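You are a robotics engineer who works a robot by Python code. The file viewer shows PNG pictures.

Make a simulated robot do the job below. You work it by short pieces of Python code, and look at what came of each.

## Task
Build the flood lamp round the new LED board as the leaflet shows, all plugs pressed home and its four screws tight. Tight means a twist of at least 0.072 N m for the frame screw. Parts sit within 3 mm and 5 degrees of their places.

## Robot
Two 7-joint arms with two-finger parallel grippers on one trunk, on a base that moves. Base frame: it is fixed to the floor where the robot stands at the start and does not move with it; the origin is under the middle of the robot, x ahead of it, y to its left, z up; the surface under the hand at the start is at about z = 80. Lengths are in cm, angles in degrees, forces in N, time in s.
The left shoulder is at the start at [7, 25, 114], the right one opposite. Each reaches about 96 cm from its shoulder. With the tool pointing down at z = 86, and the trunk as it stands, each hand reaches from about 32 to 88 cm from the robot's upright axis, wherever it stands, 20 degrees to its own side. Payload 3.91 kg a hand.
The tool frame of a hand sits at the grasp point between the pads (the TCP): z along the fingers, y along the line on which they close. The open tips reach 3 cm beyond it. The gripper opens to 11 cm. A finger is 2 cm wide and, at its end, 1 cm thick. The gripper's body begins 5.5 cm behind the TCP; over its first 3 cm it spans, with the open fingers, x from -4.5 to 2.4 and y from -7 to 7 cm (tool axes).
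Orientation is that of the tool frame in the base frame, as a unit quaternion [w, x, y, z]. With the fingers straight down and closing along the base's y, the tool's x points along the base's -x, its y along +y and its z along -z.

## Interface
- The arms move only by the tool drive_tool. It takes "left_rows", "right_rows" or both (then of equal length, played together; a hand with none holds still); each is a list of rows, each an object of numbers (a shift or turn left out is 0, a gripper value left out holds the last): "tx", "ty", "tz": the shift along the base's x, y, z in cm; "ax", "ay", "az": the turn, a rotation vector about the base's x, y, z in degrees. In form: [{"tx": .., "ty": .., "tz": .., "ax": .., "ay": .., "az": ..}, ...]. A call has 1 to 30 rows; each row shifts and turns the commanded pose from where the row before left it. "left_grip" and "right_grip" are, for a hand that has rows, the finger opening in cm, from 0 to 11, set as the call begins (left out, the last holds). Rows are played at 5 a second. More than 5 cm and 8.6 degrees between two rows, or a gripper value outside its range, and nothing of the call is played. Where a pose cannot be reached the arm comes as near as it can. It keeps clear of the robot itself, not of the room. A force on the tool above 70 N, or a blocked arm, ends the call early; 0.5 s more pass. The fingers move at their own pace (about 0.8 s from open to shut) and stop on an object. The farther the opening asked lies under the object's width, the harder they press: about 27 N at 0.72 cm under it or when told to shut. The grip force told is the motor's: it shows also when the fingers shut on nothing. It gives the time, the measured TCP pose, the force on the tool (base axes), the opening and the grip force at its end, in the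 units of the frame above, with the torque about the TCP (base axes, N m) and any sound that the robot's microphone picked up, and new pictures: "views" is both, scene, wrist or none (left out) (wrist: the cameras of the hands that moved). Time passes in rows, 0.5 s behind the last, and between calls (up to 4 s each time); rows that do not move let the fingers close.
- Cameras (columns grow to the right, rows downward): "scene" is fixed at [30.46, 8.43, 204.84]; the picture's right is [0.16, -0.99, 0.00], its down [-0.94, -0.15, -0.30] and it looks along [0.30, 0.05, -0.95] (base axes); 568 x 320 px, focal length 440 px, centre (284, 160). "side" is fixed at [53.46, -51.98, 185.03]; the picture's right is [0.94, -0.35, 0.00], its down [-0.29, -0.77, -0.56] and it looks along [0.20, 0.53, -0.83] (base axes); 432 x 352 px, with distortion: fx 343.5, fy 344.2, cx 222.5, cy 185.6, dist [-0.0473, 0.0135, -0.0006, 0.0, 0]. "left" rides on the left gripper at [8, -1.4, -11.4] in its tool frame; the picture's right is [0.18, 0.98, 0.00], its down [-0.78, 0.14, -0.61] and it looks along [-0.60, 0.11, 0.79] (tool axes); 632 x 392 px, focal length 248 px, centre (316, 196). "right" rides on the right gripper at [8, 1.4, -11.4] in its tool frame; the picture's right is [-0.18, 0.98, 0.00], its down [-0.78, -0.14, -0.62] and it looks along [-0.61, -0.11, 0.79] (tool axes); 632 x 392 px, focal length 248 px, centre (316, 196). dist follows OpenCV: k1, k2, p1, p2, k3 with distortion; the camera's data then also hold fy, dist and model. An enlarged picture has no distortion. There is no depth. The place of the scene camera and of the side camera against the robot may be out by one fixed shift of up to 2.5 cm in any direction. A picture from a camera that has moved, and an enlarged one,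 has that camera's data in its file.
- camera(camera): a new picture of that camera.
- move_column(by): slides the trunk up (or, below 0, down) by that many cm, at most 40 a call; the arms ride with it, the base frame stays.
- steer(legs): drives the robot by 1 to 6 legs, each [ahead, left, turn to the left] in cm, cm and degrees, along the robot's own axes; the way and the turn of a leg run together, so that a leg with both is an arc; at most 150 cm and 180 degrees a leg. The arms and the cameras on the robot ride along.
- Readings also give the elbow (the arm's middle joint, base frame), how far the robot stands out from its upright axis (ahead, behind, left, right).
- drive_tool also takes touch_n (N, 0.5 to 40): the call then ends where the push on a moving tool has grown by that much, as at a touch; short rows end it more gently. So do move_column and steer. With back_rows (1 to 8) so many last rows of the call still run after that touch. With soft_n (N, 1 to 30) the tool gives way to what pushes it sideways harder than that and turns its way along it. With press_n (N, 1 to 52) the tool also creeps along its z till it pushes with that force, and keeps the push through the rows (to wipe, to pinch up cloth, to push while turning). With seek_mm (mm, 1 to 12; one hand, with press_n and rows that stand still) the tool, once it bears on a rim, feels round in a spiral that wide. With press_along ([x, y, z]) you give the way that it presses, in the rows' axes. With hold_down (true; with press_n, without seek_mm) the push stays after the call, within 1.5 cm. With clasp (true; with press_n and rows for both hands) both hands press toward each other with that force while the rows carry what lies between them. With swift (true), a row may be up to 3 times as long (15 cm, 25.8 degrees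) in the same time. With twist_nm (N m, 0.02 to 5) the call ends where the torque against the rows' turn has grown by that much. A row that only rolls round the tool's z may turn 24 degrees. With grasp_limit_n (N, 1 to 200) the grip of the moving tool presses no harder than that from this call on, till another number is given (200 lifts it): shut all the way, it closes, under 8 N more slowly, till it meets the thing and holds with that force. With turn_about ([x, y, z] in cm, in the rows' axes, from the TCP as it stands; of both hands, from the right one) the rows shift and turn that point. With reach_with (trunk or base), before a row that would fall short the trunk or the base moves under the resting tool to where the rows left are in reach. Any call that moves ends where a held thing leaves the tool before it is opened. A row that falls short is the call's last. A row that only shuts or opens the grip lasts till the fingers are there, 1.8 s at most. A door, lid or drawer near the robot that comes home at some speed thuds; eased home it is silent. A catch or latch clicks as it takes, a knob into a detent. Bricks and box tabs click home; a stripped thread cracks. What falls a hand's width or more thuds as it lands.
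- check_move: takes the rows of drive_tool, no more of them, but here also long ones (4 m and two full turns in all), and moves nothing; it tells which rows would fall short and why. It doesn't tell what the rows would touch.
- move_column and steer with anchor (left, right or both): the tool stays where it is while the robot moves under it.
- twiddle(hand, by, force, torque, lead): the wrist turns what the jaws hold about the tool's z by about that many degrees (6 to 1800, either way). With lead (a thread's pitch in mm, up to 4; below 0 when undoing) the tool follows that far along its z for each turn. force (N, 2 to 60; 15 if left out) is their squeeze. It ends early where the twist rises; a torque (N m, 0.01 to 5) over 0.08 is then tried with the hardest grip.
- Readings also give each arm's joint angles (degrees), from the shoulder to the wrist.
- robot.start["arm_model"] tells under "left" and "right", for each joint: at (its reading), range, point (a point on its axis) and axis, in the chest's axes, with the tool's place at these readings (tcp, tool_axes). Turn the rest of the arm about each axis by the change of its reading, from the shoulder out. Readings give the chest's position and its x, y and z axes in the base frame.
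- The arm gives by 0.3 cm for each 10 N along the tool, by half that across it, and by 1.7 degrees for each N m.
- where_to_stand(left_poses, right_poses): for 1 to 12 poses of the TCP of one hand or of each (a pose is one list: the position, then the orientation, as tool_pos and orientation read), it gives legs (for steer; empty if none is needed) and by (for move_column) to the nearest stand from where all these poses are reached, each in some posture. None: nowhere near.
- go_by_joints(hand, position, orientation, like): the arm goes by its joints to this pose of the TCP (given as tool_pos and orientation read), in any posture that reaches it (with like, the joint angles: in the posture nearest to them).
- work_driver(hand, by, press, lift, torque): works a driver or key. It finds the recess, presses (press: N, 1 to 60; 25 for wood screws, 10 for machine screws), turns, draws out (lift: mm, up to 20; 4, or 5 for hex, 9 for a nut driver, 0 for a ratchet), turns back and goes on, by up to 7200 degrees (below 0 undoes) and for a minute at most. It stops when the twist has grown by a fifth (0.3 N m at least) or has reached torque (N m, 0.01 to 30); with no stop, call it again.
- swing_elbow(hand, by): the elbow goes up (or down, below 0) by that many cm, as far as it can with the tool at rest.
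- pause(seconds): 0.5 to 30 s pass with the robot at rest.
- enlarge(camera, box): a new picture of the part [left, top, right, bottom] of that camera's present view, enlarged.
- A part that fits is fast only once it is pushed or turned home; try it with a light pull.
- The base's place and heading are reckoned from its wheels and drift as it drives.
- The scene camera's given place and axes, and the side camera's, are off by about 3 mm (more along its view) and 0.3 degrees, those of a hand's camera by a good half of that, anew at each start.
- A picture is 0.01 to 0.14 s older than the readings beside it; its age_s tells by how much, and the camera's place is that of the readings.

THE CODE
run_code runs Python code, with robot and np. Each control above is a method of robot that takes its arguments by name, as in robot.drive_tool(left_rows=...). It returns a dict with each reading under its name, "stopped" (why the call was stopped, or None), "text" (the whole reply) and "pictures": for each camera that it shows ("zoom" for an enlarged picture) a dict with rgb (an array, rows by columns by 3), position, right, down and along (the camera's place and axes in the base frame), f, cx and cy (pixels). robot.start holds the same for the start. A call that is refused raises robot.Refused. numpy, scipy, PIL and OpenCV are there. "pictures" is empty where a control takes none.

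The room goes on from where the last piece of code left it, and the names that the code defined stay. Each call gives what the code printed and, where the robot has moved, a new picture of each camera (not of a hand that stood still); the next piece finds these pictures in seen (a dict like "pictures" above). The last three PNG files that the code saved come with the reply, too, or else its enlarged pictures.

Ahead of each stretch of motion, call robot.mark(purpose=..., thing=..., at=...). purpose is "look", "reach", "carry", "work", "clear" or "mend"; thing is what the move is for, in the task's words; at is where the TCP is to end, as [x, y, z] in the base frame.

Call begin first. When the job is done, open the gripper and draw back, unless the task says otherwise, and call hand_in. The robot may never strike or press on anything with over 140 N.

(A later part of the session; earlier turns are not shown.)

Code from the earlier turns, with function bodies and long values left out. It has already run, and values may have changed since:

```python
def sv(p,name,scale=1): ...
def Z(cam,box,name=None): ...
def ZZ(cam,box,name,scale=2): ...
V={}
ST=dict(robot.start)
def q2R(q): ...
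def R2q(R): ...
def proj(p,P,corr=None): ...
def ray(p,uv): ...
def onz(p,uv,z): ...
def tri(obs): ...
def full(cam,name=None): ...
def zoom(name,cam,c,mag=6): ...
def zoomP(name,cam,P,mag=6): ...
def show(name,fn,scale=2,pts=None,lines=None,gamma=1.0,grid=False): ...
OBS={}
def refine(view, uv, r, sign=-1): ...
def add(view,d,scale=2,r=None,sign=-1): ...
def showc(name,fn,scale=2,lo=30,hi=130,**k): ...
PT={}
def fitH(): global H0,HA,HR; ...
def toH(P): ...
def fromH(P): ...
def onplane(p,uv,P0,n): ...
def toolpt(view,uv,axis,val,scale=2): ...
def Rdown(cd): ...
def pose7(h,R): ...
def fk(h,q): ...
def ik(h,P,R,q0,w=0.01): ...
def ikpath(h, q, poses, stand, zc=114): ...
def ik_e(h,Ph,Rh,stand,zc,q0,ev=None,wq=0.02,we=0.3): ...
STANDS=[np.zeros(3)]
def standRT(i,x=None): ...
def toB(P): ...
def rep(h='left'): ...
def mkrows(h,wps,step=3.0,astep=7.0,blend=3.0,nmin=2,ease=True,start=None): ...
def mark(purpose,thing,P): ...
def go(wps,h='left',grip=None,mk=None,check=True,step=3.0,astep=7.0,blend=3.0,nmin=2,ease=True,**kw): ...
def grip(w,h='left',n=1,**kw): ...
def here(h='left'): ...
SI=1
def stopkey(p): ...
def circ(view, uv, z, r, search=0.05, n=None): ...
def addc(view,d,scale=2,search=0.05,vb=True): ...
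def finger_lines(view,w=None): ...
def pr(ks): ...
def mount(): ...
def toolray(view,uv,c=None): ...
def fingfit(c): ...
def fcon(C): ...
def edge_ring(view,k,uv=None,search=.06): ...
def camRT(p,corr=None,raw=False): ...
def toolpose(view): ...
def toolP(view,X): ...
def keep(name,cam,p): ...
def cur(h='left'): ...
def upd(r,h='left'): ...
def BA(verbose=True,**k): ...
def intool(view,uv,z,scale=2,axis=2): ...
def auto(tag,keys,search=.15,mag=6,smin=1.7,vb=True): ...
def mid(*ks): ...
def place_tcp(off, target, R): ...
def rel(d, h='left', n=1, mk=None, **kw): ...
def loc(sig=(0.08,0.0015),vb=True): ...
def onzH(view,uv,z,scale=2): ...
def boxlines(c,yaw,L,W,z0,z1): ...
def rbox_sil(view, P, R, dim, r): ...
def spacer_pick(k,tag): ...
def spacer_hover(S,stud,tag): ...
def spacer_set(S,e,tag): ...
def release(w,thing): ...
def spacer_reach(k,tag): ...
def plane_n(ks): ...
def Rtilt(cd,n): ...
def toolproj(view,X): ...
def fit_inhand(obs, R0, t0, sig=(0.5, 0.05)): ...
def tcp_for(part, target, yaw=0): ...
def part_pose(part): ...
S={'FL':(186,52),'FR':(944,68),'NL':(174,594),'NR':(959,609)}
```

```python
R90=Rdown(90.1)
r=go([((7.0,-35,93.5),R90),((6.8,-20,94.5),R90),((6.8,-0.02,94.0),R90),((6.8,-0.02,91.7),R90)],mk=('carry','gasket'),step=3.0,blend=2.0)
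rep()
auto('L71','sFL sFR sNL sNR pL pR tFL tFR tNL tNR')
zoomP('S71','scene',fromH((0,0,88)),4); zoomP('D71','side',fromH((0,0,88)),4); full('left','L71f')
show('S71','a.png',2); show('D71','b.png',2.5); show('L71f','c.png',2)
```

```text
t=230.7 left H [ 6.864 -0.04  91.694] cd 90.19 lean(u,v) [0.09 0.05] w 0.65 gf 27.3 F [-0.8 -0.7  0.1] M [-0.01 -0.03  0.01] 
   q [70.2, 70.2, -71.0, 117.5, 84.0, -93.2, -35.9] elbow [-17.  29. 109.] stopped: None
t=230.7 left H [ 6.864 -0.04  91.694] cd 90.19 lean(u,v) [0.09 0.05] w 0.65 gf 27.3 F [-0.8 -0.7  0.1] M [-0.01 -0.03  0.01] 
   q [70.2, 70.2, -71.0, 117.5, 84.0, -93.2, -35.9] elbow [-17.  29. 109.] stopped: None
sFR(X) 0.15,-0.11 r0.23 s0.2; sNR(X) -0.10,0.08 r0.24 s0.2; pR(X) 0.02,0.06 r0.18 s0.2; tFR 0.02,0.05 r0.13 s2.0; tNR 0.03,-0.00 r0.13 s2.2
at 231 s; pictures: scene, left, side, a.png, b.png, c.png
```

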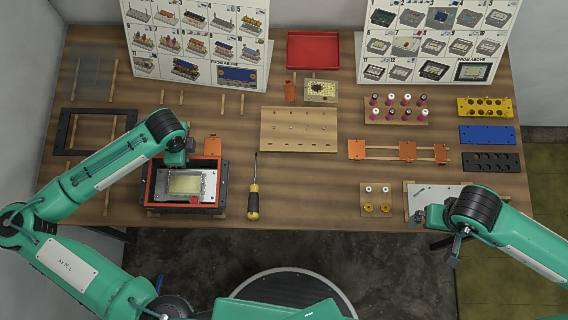

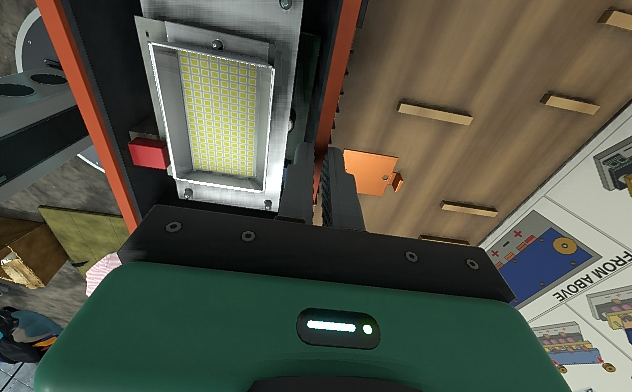

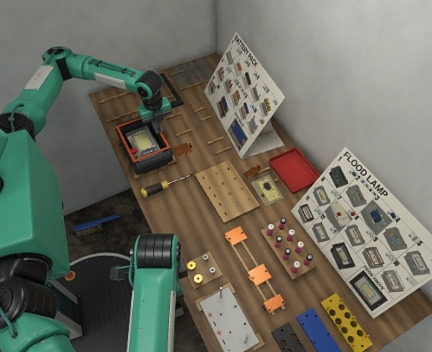

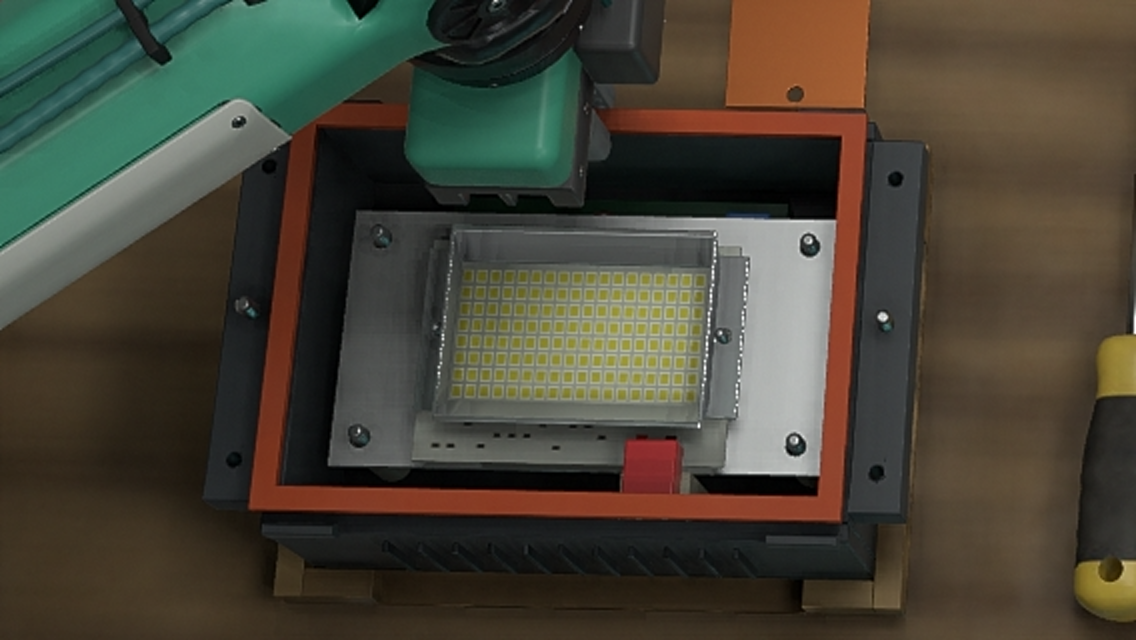

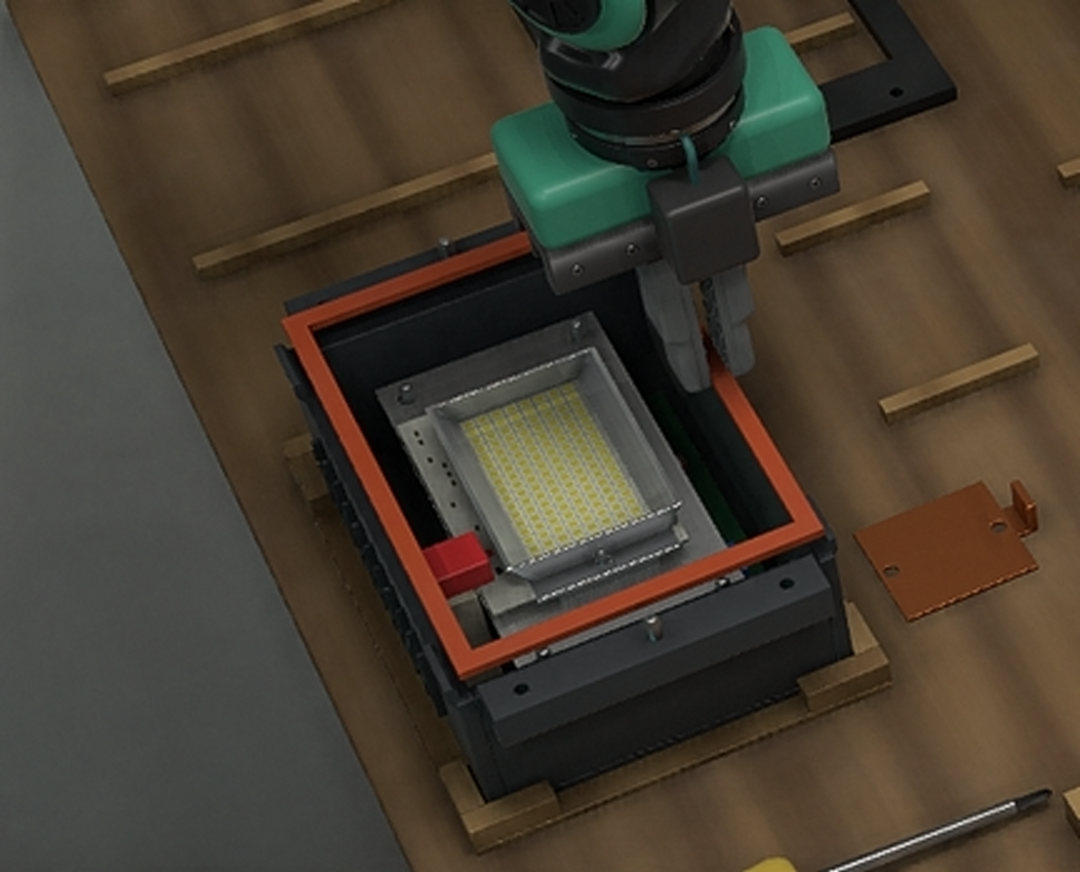

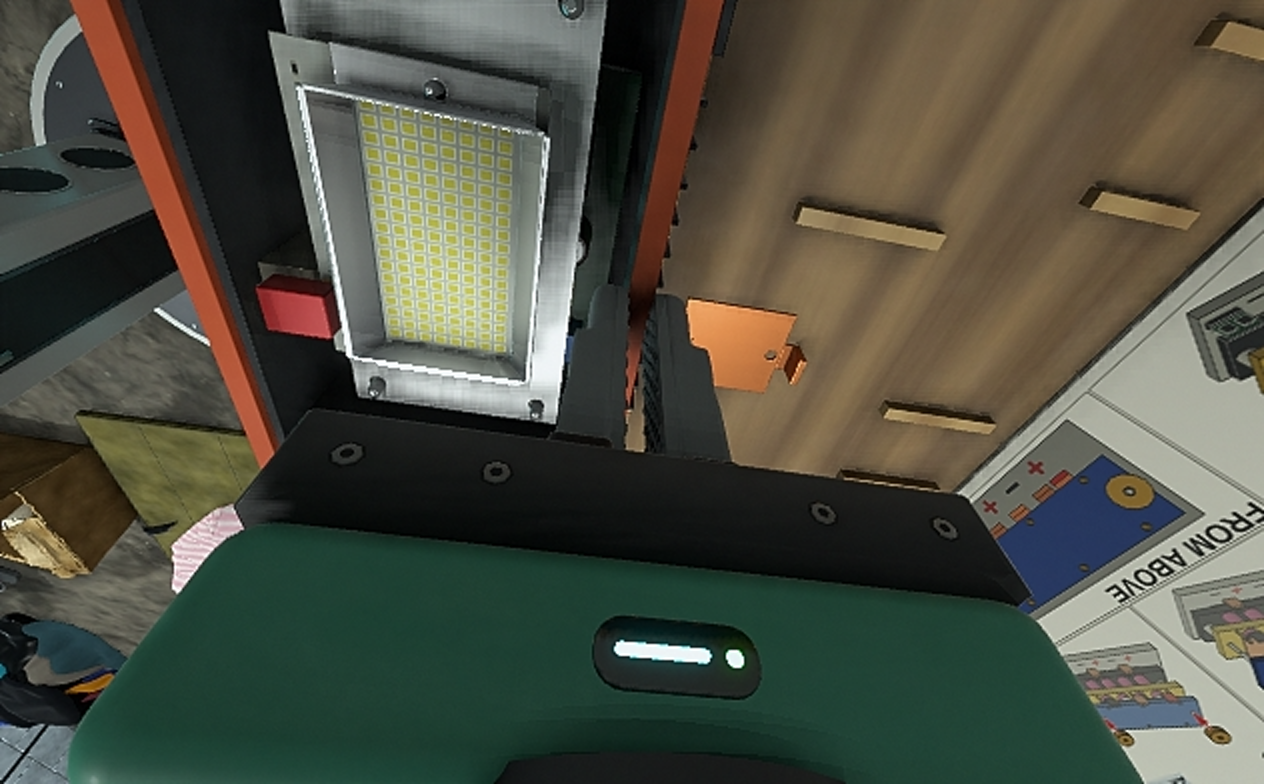

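```python
hs={'sFR':((896,178),(787,584)),'sNR':((877,473),(521,689))}
for k,(a,b) in hs.items():
    P,e=tri([('S71',np.array(a)/2),('D71',np.array(b)/2.5)]); print(k,toH(P).round(2),toH(PT[k]).round(2),e.round(2))
for k,a in {'sFL':(269,166),'sNL':(234,459),'sFR':(896,178),'sNR':(877,473)}.items(): print(k,onzH('S71',a,87.97).round(2))
for k,a,b in [('NL',(249,509),(282,320)),('NR',(840,521),(461,676)),('FR',(867,114),(823,527)),('iNL',(279,486),(308,329)),('iNR',(818,496),(471,648)),('iFR',(841,136),(795,521))]:
    P,e=tri([('S71',np.array(a)/2),('D71',np.array(b)/2.5)]); print(k,toH(P).round(2),e.round(2))
zoomP('S71a','scene',fromH((-6.5,9.5,88)),10); zoomP('S71b','scene',fromH((-6.5,-9.5,88)),10); zoomP('D71a','side',fromH((0,-10,88)),6)
show('S71a','a.png',2,gamma=.7); show('S71b','b.png',2,gamma=.7); show('D71a','c.png',2.5,gamma=.7)
```

```text
sFR [  5.32 -10.91  87.99] [  5.19 -10.89  87.98] [0.02 0.02]
sNR [ -5.1  -10.93  88.02] [ -5.19 -10.89  87.98] [0.01 0.01]
sFL [ 5.29 10.91 87.97]
sNL [-5.09 10.88 87.97]
sFR [  5.34 -10.9   87.97]
sNR [ -5.08 -10.92  87.97]
NL [-6.96  9.87 88.89] [0.02 0.02]
NR [-6.88 -9.9  88.67] [0.01 0.01]
FR [ 7.32 -9.91 89.06] [0.01 0.01]
iNL [-6.19  8.95 88.89] [0.02 0.02]
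iNR [-6.13 -9.17 89.05] [0. 0.]
iFR [ 6.54 -9.05 88.93] [0.02 0.02]
at 231 s; pictures: a.png, b.png, c.png
```

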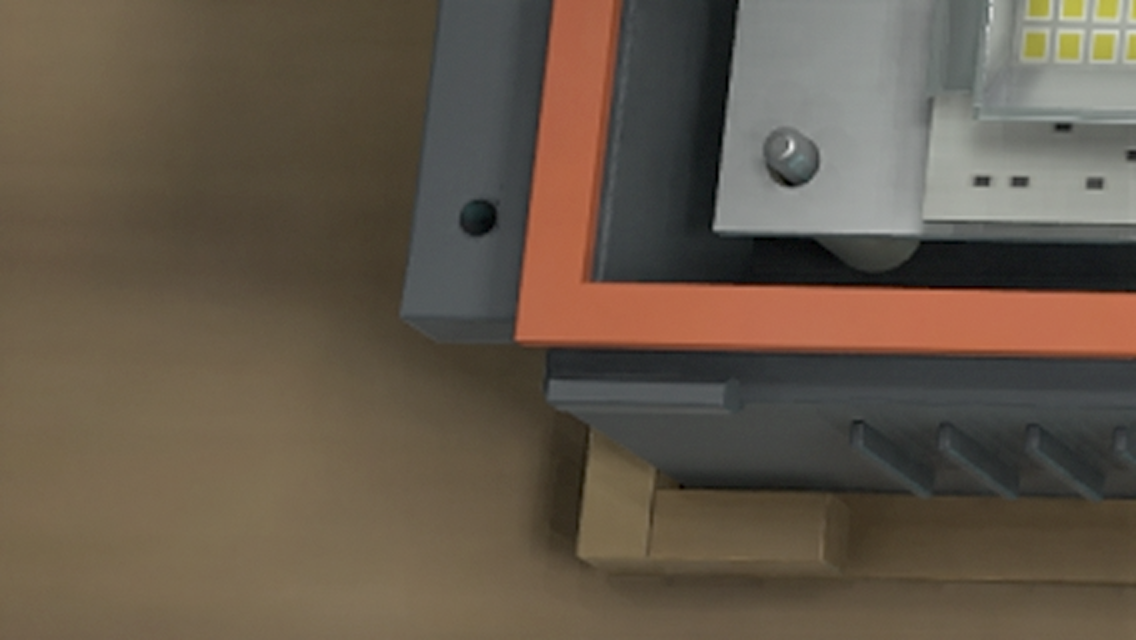

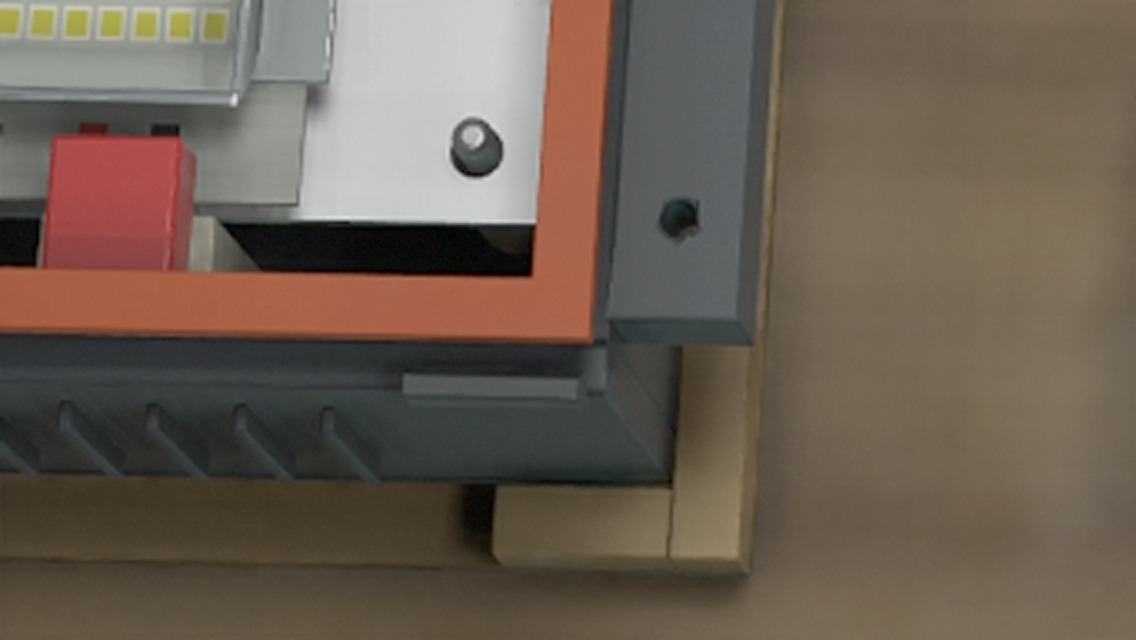

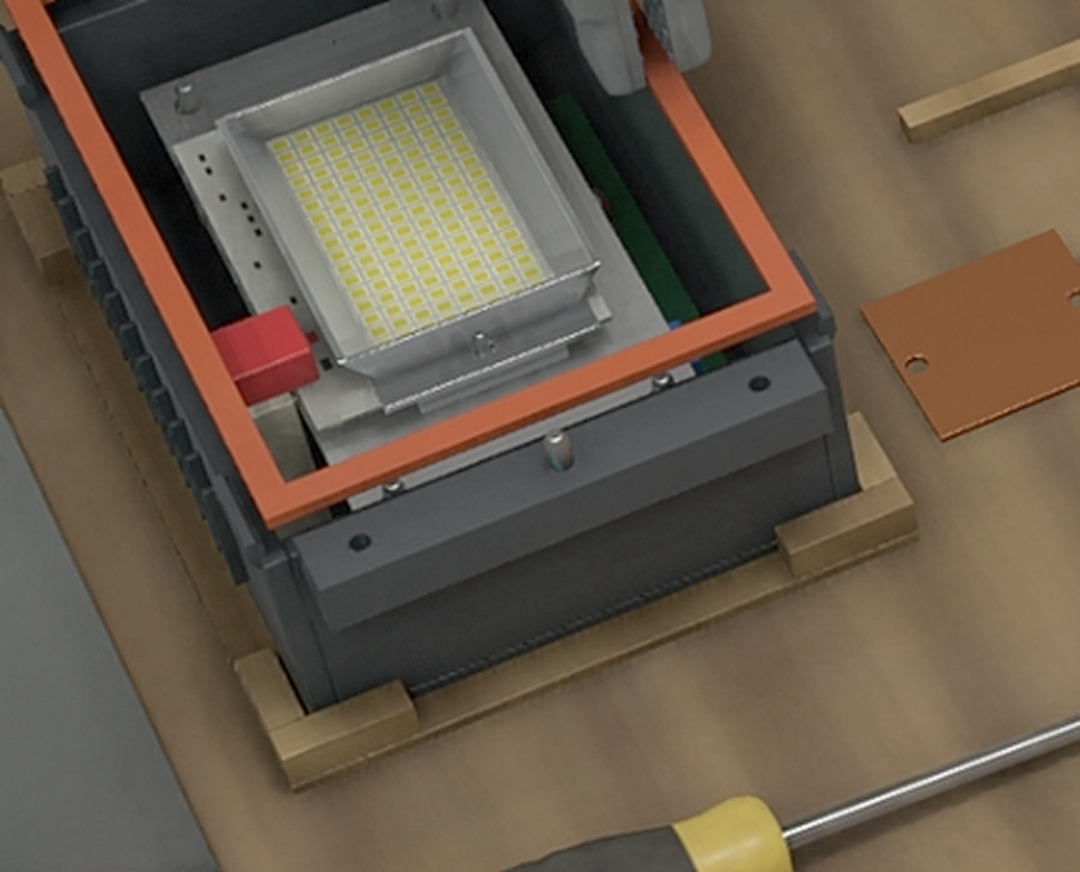

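```python
r=rel([(-0.07,0.01,-0.5),(0,0,-1.1)],n=[2,5],mk=('carry','gasket'),touch_n=3)
print(r['text'][:600])
zoomP('S72','scene',fromH((0,0,88)),4); zoomP('D72','side',fromH((0,0,88)),6)
show('S72','a.png',2,gamma=.7); show('D72','b.png',2.5,gamma=.7)
```

```text
extra: {'stopped in row 7 (left hand)': "the force on the tool changed by as much as was asked; the commanded pose now lies on the row's line, as far along as the tool got"}
t=232.7 left H [ 6.808 -0.17  90.447] cd 90.20 lean(u,v) [ 0.06 -0.06] w 0.65 gf 27.2 F [-0.1  0.7  0.6] M [-0.04 -0.01 -0.01] 
   q [68.9, 70.2, -71.5, 117.6, 82.9, -91.8, -35.9] elbow [-17.  29. 109.] stopped: stopped in row 7 (left hand): the force on the tool changed by as much as was asked; the commanded pose now lies on the row's line, as far along as the tool got
clock: 232.7
left_tool_pos: [62.94, 40.48, 90.44]
left_orientation: [0.001, 0.656, 0.755, 0.0]
left_wrist_force: [-0.2, 0.7, 0.6]
left_moment: [-0.04, -0.02, -0.01]
left_grip_width: 0.65
left_grasp_force: 27.2
left_joint angles: [68.9, 70.2, -71.5, 117.6, 82.9, -91.8, -35.9]
left_elbow: [35.5, 66.01, 108.56]
right_tool_pos: [51.47, -24.5, 106.11]
right_orientation: [-0.001, 0.0, 1.0, -0.001]
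right_wrist_force: [0.3, -0.2, -0.4]
right_moment: [-0.02, 0.01, -0.02]
right_grip_width: 10.99
right_grasp_force: 0.1
right_joint angles: [103.6, 69.0, -81.4, 136.3, -71.0, 100.9, -110.5]
right_elbow: [36
at 233 s; pictures: scene, left, side, a.png, b.png
```

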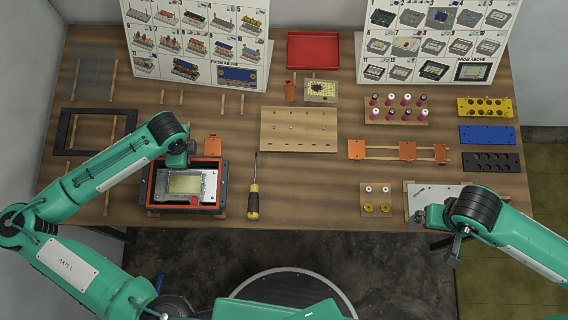

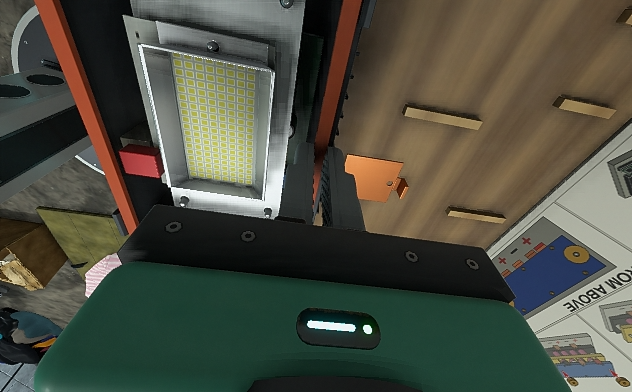

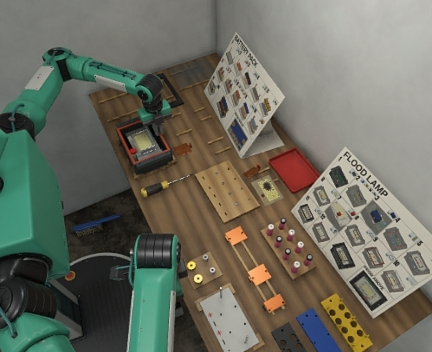

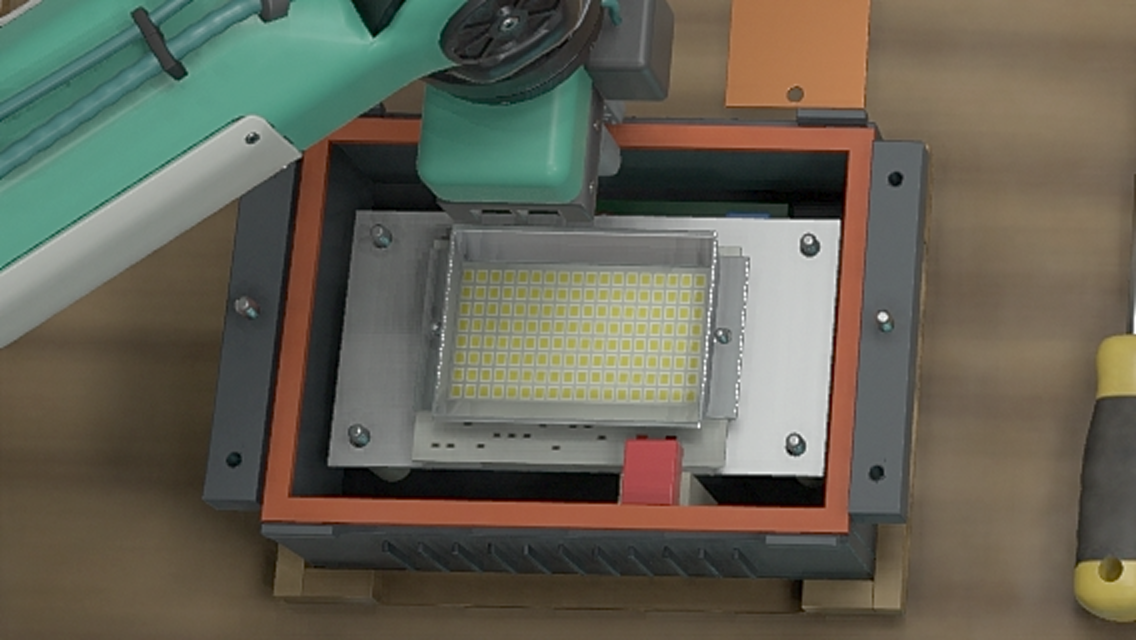

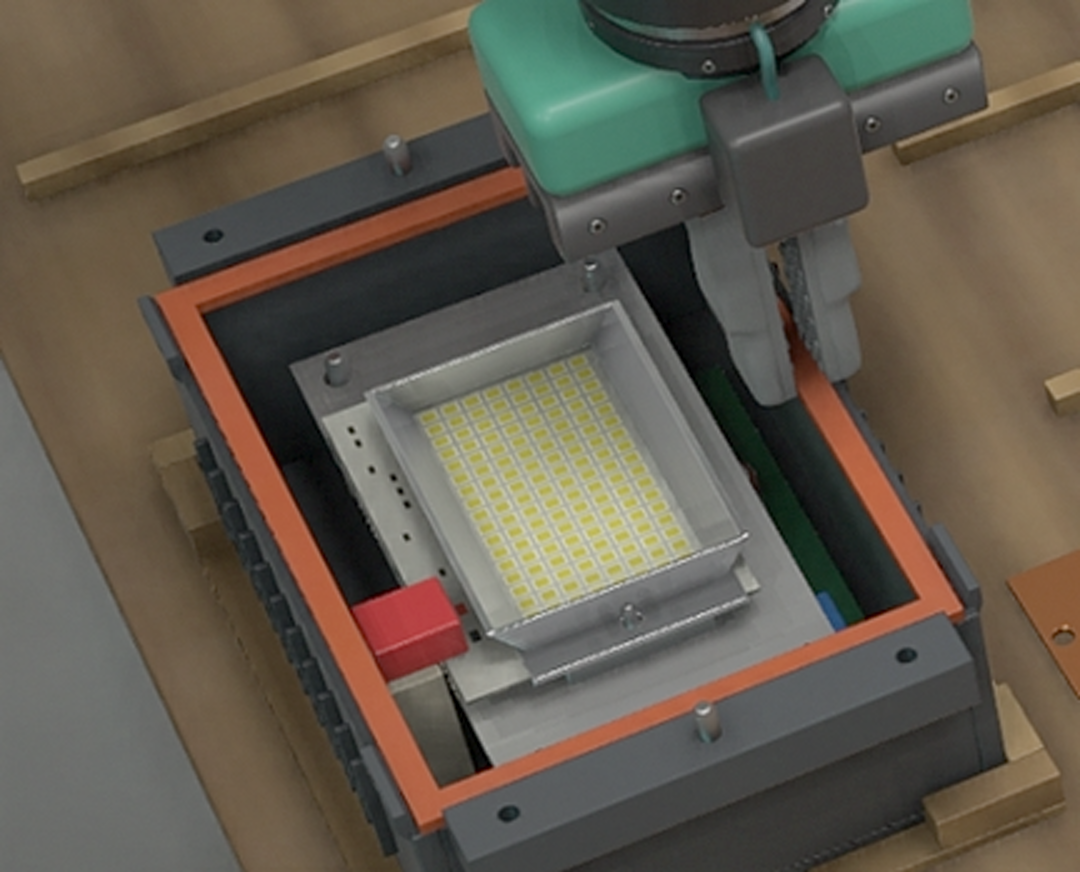

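```python
release(1.6,'gasket')
r=rel([(0,0,2.5),(0,0,7)],n=[2,3],mk=('clear','gasket'))
zoomP('S73','scene',fromH((0,0,88)),4); zoomP('S73g','scene',fromH((37.8,35,81)),5); zoomP('D73g','side',fromH((37.8,35,81)),6)
show('S73','a.png',2,gamma=.7); show('S73g','b.png',2,gamma=.7); show('D73g','c.png',2.5,gamma=.7)
for k in 'wFL wNL wbNR wbNL wbFL wbFR wcNR'.split(): print(k,toH(PT[k]).round(2),list(OBS[k].keys()))
print(onzH('D70f',(262,482),0))
```

```text
extra: {'left_mean force': [0.1, -0.15, -0.07], 'right_mean force': [-0.15, -0.02, 0.04]}
t=233.3 left H [ 6.797 -0.169 90.457] cd 90.20 lean(u,v) [-0.01 -0.01] w 1.61 gf 0.1 F [-0.3 -0.4  0.1] M [ 0.01  0.01 -0.01] 
   q [68.9, 70.2, -71.5, 117.6, 82.9, -91.9, -35.9] elbow [-17.  29. 109.] stopped: None
t=234.8 left H [  6.972  -0.205 100.12 ] cd 90.19 lean(u,v) [ 0.04 -0.03] w 1.61 gf 0.0 F [ 0.1  0.4 -0.6] M [0.   0.03 0.01] 
   q [76.9, 68.8, -65.2, 117.1, 91.4, -103.2, -34.7] elbow [-16.  28. 111.] stopped: None
wFL [47.64 42.   81.2 ] ['wS', 'wD']
wNL [27.88 42.01 81.19] ['wS', 'wD']
wbNR [32.64 32.22 81.46] ['wS', 'wD']
wbNL [32.83 37.65 81.4 ] ['wS', 'wD']
wbFL [43.   37.6  81.63] ['wS', 'wD']
wbFR [42.76 32.13 81.55] ['wS', 'wD']
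wcNR [32.65 32.3  80.57] ['wS', 'wD']
[-6.032 43.271  0.   ]
at 235 s; pictures: scene, left, side, a.png, b.png, c.png
```

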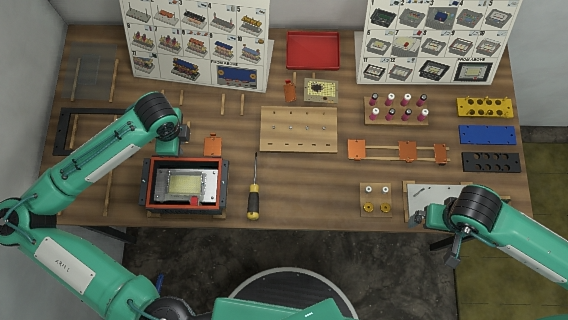

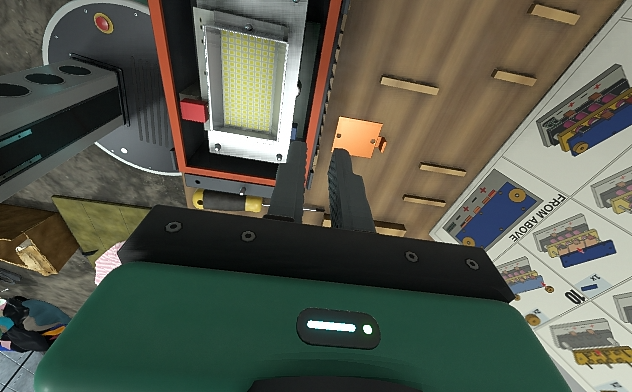

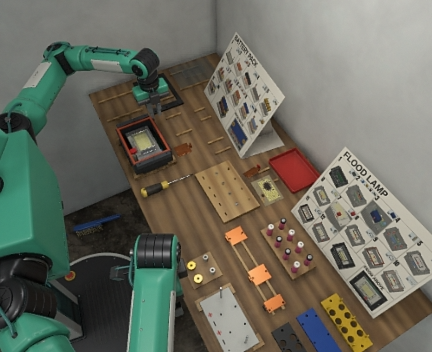

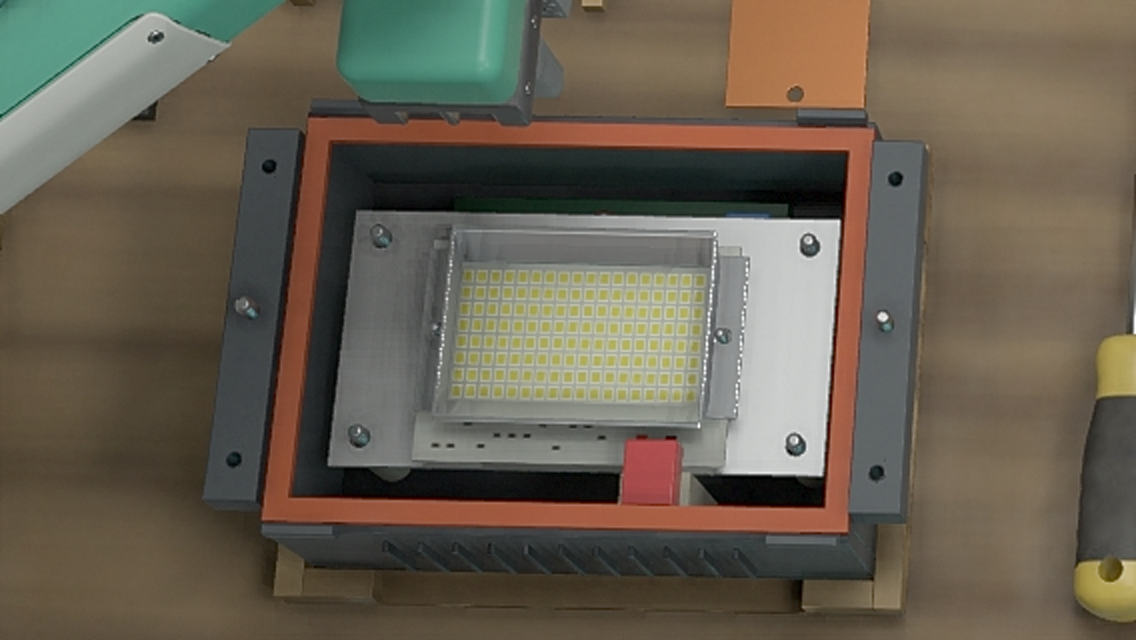

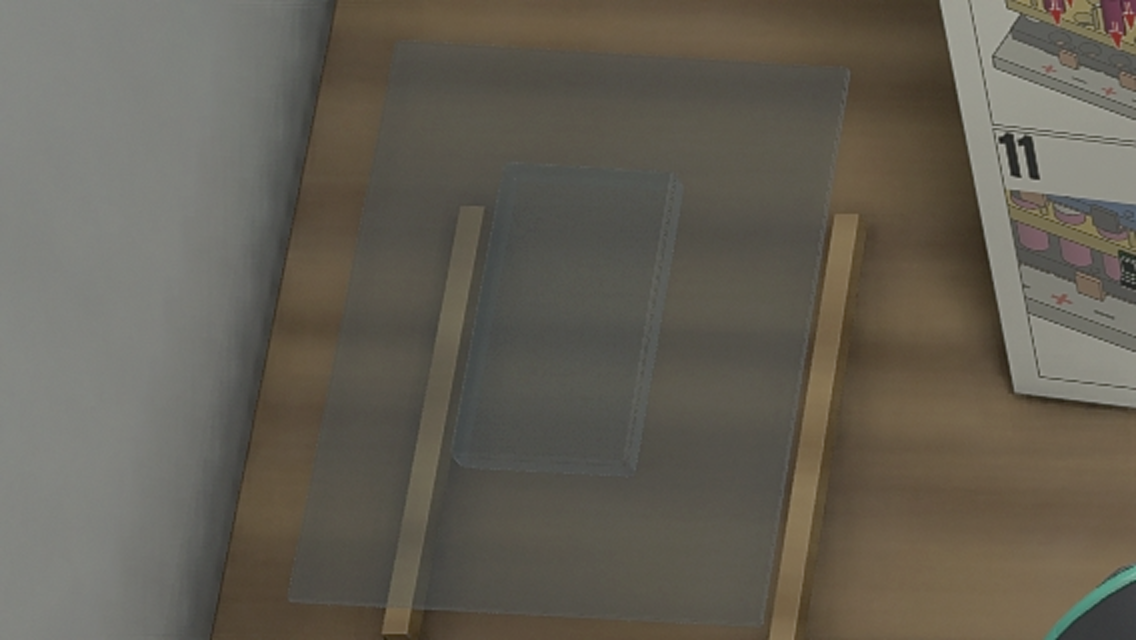

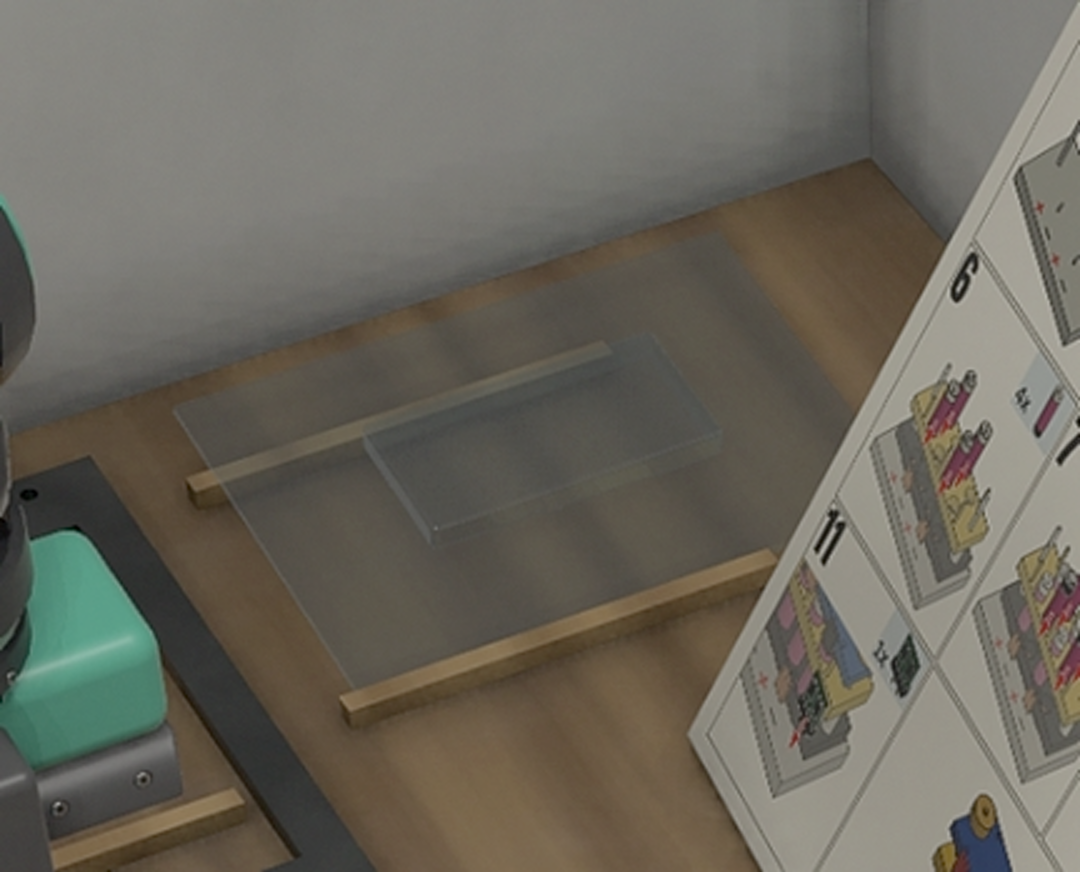

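```python
P,e=tri([('S73g',np.array((1013,392))/2),('D73g',np.array((690,738))/2.5)]); print('leaf BL',toH(P).round(1),e.round(2))
t1,a1=ray(V['S73g'],np.array((1013,392))/2); _,a2=ray(V['S73g'],np.array((940,0))/2)
t2,b1=ray(V['D73g'],np.array((690,738))/2.5); _,b2=ray(V['D73g'],np.array((1078,8))/2.5)
d=np.cross(np.cross(a1,a2),np.cross(b1,b2)); d/=np.linalg.norm(d); d*=np.sign(d[2]); print('dir',(HR.T@d).round(3))
for s in (10,20,30,38): print(toH(P+d*s).round(1))
print(STANDS)
print({k:v for k,v in ST.items() if 'left' not in k and 'right' not in k and k not in('pictures','text')})
```

```text
leaf BL [36.  20.9 80.2] [0. 0.]
dir [ 0.487 -0.066  0.871]
[40.9 20.3 88.9]
[45.7 19.6 97.6]
[ 50.6  19.  106.3]
[ 54.5  18.4 113.3]
[array([-0.,  0., -0.]), array([0.246, 0.075, 0.001])]
{'stopped': None, 'clock': 234.8, 'robot x, y, heading': [13.97, 3.59, 0.1], 'stands out': [55.0, 29.0, 69.6, 68.7], 'chest position': [14.33, 3.85, 113.44], 'chest axes': [[1.0, 0.0006, -0.0028], [-0.0006, 1.0, -0.0001], [0.0028, 0.0001, 1.0]], 'arm_model': {'left': {'at': [-6.22, 124.59, 25.26, 119.88, 127.9, -86.28, 38.47], 'range': [[-66.0, 170.0], [-23.0, 147.0], [-147.0, 147.0], [2.0, 144.0], [-164.0, 164.0], [-115.0, 115.0], [-172.0, 172.0]], 'point': [[6.64, 17.35, 0.07], [6.64, 24.91, 0.07], [7.36, 34.79, 6.85], [10.91, 57.34, 23.19], [21.2, 51.18, 23.7], [40.88, 35.58, 22.15], [40.91, 35.59, 16.65]], 'axis': [[0.0, -1.0, -0.0008], [0.9944, 0.0001, -0.1052], [-0.0597, -0.8228, -0.5652], [0.3461, 0.514, -0.7849], [-0.7821, 0.6201, 0.0612], [-0.6215, -0.7834, -0.0044], [-0.0056, -0.0012, 1.0]], 'slides': [False, False, False, False, False, False, False], 'tcp': [40.99, 35.6, 3.16], 'tool_axes': [[-1.0, -0.0008, -0.0056], [-0.0008, 1.0, 0.0012], [0.0056, 0.0012, -1.0]]}, 'right': {'at':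 [96.99, 33.7, -67.03, 110.36, -74.33, 112.7, -98.99], 'range': [[-66.0, 170.0], [-23.0, 147.0], [-147.0, 147.0], [2.0, 144.0], [-164.0, 164.0], [-115.0, 115.0], [-172.0, 172.0]], 'point': [[6.64, -17.53, 0.04], [6.64, -25.09, 0.04], [16.55, -31.75, 1.28], [40.58, -45.75, 5.07], [44.13, -35.48, 10.17], [47.71, -12.56, 19.91], [47.74, -12.55, 14.41]], 'axis': [[0.0, -1.0, -0.0008], [0.1247, 0.0007, -0.9922], [0.8254, -0.555, 0.1034], [-0.3297, -0.3253, 0.8863], [0.1424, 0.9109, 0.3873], [-0.9877, 0.1566, -0.0051], [0.0053, 0.0007, -1.0]], 'slides': [False, False, False, False, False, False, False], 'tcp': [47.81, -12.55, 0.91], 'tool_axes': [[-1.0, 0.0004, -0.0053], [0.0004, 1.0, 0.0007], [0.0053, 0.0007, -1.0]]}}, 'heard': 'snap'}
at 235 s; pictures: none, as the robot has not moved
```

```python
Rb,tb=standRT(SI); ch=Rb@np.array(ST['chest position'])+tb; print('chest H',toH(ch), 'head',ST['robot x, y, heading'][2]+np.degrees(STANDS[SI][2])-HA if HA>1 else np.degrees(HA))
nG=HR@np.array([0,-np.sin(np.radians(4)),np.cos(np.radians(4))])
RG=Rtilt(180,nG); q0=ST['left_joint angles']
c=toH(ch)
for du,dv,dh in [(0,0,0),(8,2,0),(10,2,0),(11,3,0),(12,2,0),(13,2,0),(10,5,0),(12,0,0)]:
    st=(c[0]+du,c[1]+dv,-7.8+dh)
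    out=[]
    for P in [(37.8,34.8,83.9),(37.8,34.8,90)]:
        q,e,el=ik_e('left',P,RG,st,c[2],[70,90,-70,40,80,-90,60]); out.append((q.round(0),round(e,2),el.round(0)))
    print(du,dv,out)
```

```text
chest H [-46.3   -29.905 113.44 ] head -7.70866236446151
0 0 [(array([ 79.,  39., -74.,   8.,  75., -76., -23.]), np.float64(6.67), array([ -2.,  13., 108.])), (array([ 85.,  40., -75.,   8.,  74., -81., -24.]), np.float64(6.17), array([ -1.,  13., 111.]))]
8 2 [(array([ 77.,  45., -74.,  17.,  77., -82., -20.]), np.float64(0.07), array([  4.,  19., 107.])), (array([ 82.,  48., -75.,  24.,  76., -87., -17.]), np.float64(0.04), array([  3.,  21., 110.]))]
10 2 [(array([ 74.,  53., -74.,  32.,  78., -83., -13.]), np.float64(0.02), array([  3.,  23., 107.])), (array([ 79.,  55., -74.,  36.,  77., -89., -12.]), np.float64(0.02), array([  2.,  24., 110.]))]
11 3 [(array([ 73.,  56., -74.,  40.,  79., -83.,  -9.]), np.float64(0.01), array([  2.,  26., 107.])), (array([ 78.,  58., -74.,  43.,  77., -89.,  -8.]), np.float64(0.01), array([  1.,  26., 109.]))]
12 2 [(array([ 72.,  58., -74.,  42.,  79., -83.,  -9.]), np.float64(0.01), array([  2.,  25., 107.])), (array([ 78.,  60., -74.,  45.,  78., -89.,  -8.]), np.float64(0.01), array([  1.,  26., 109.]))]
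13 2 [(array([ 71.,  60., -73.,  46.,  79., -83.,  -7.]), np.float64(0.01), array([  2.,  27., 107.])), (array([ 77.,  62., -73.,  48.,  78., -89.,  -7.]), np.float64(0.01), array([  1.,  27., 109.]))]
10 5 [(array([ 73.,  55., -74.,  41.,  78., -84.,  -7.]), np.float64(0.01), array([  2.,  27., 107.])), (array([ 78.,  56., -74.,  44.,  77., -89.,  -6.]), np.float64(0.01), array([  1.,  28., 109.]))]
12 0 [(array([ 73.,  57., -73.,  36.,  79., -83., -13.]), np.float64(0.02), array([  3.,  23., 107.])), (array([ 78.,  59., -74.,  40.,  77., -89., -12.]), np.float64(0.02), array([  2.,  24., 110.]))]
at 235 s; pictures: none, as the robot has not moved
```

```python
mark('reach','glass',cur()[0]+HR@np.array([11,2,0]))
r=robot.steer(legs=[[10.6,3.4,0]])
STANDS.append(STANDS[-1].copy()); SI+=1
upd(r); print(ST['robot x, y, heading'])
full('left','L74f'); ks='sFL sFR sNL sNR pL pR tFL tFR tNL tNR sc1 sc2 sc3 sc4 frhNR frhFR frhMR'.split()
show('L74f','a.png',2,pts=[PT[k] for k in ks],gamma=.7)
```

```text
t=236.6 left H [ 17.695   1.261 100.072] cd 89.99 lean(u,v) [0.22 0.1 ] w 1.61 gf 0.1 F [-1.2  0.4  0.2] M [0.   0.02 0.01] 
   q [76.9, 68.9, -65.2, 117.2, 91.2, -103.1, -34.7] elbow [ -5.  30. 111.] stopped: None
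[24.45, 7.13, -0.2]
at 237 s; pictures: scene, right, left, side, a.png
```

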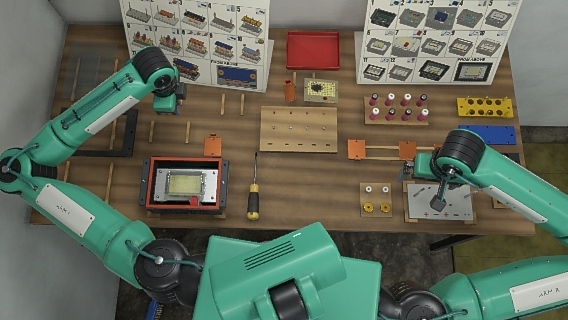

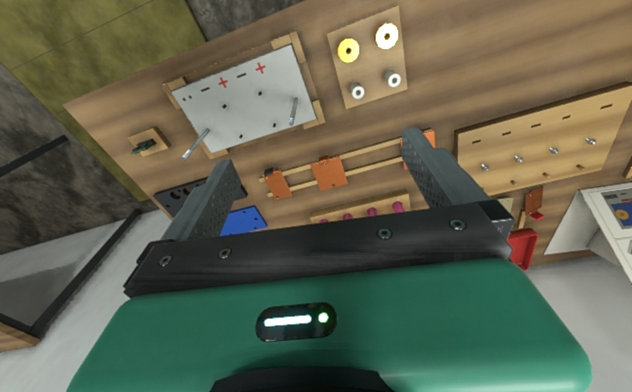

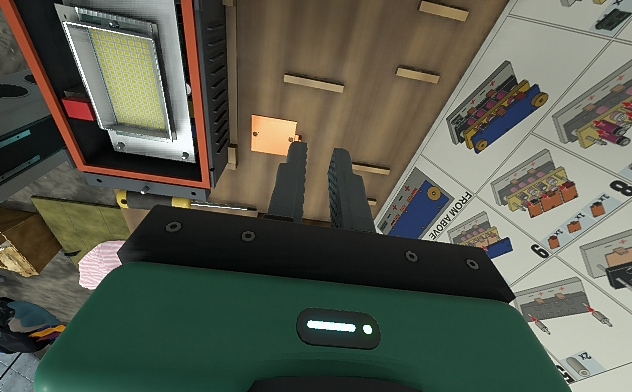

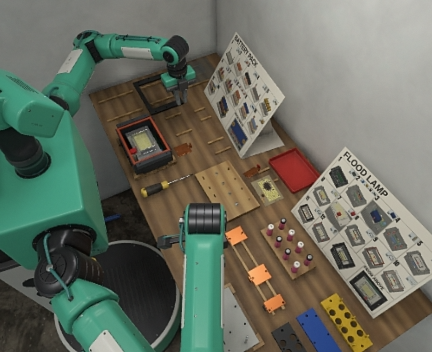

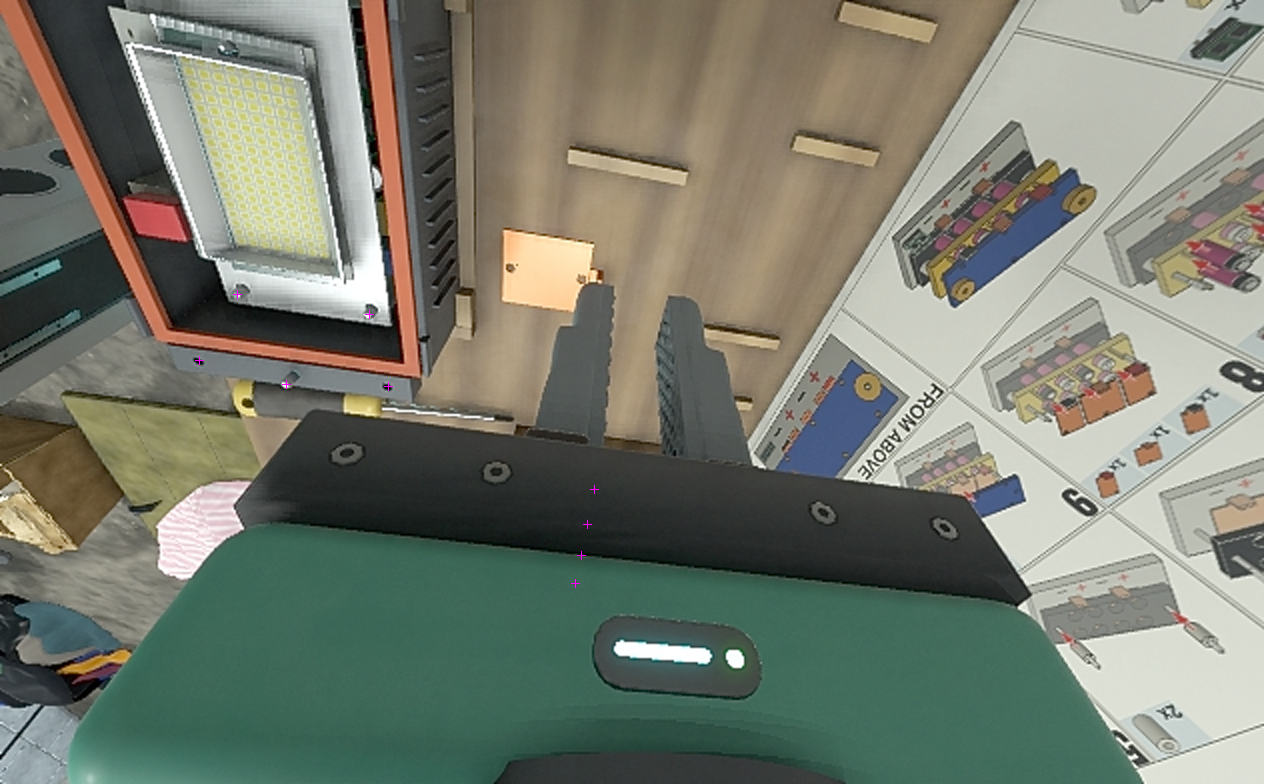

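```python
auto('L74','sFR sNR pR tFR tNR',search=.25)
r=go([((26,27,97),Rdown(160)),((37.3,34.3,90.5),RG)],grip=7.6,mk=('reach','glass'),step=3.0,blend=6)
full('left','L75f')
ks='wFL wNL wbNR wbNL wbFL wbFR wcNR'.split()
show('L75f','a.png',2,pts=[PT[k] for k in ks],gamma=.8)
```

```text
sFR -0.10,-0.08 r0.25 s3.1; sNR -0.08,-0.09 r0.25 s3.0; pR -0.09,-0.10 r0.19 s2.8; tFR -0.08,-0.05 r0.15 s3.2; tNR -0.03,-0.10 r0.14 s2.2
t=240.5 left H [37.53  34.484 90.442] cd -179.91 lean(u,v) [-0.03  3.9 ] w 7.61 gf 0.0 F [ 0.2 -0.1 -0.2] M [-0.02  0.01  0.  ] 
   q [75.3, 58.6, -66.1, 43.7, 72.7, -91.5, -8.8] elbow [  1.  26. 109.] stopped: None
at 241 s; pictures: scene, left, side, a.png
```

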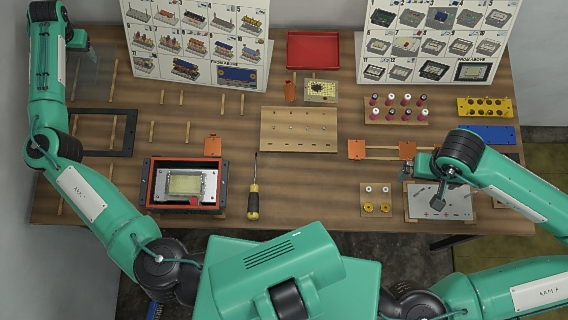

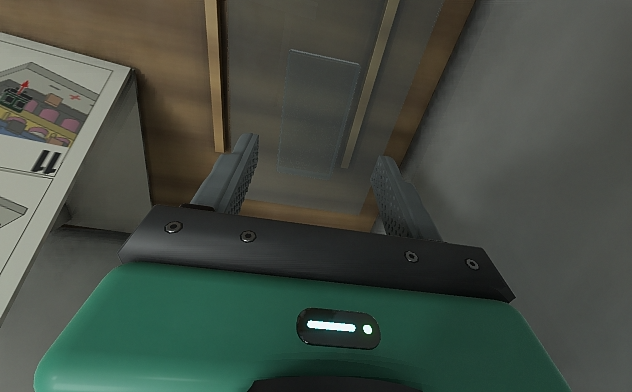

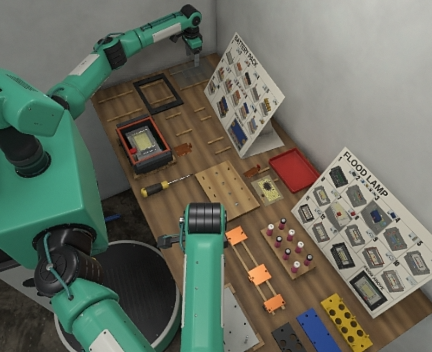

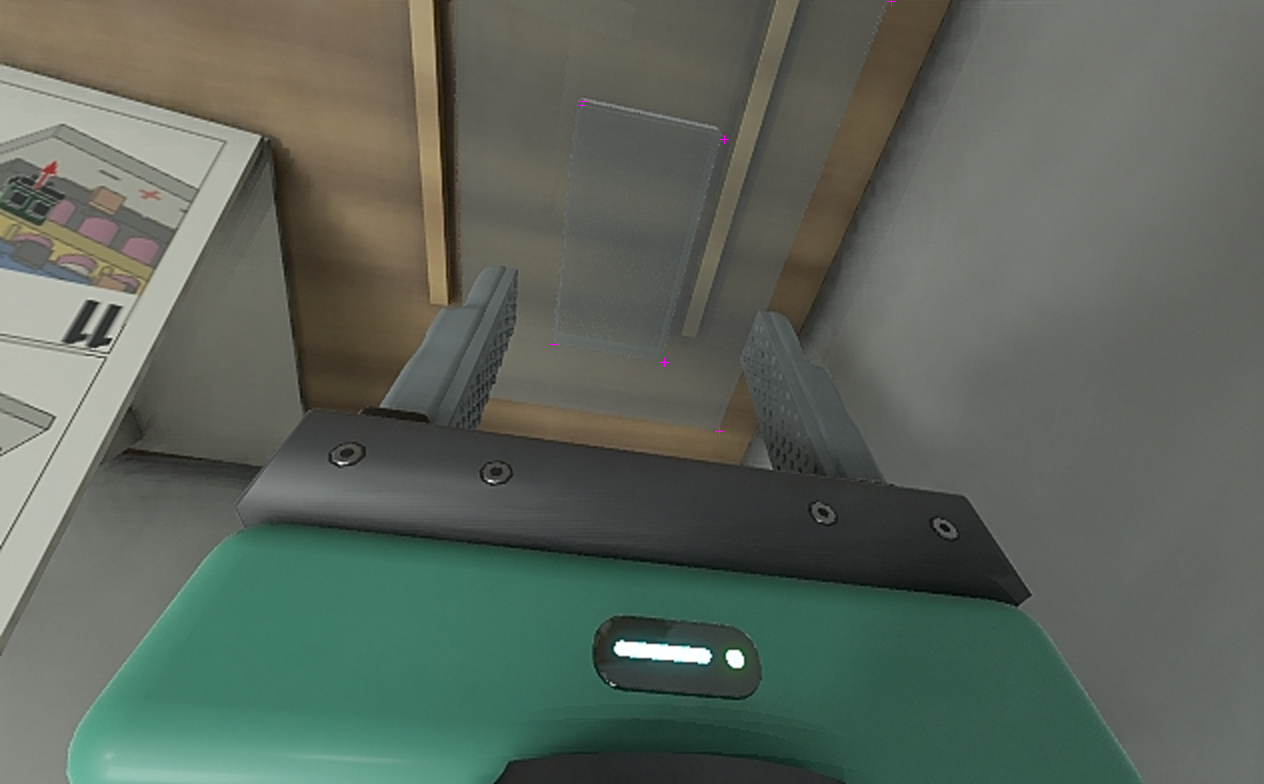

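```python
zoom('L75a','left',(325,62),5); zoom('L75b','left',(305,180),4)
showc('L75a','a.png',2); showc('L75b','b.png',2); showc('S73g','c.png',2)
```

```text
at 241 s; pictures: a.png, b.png, c.png
```

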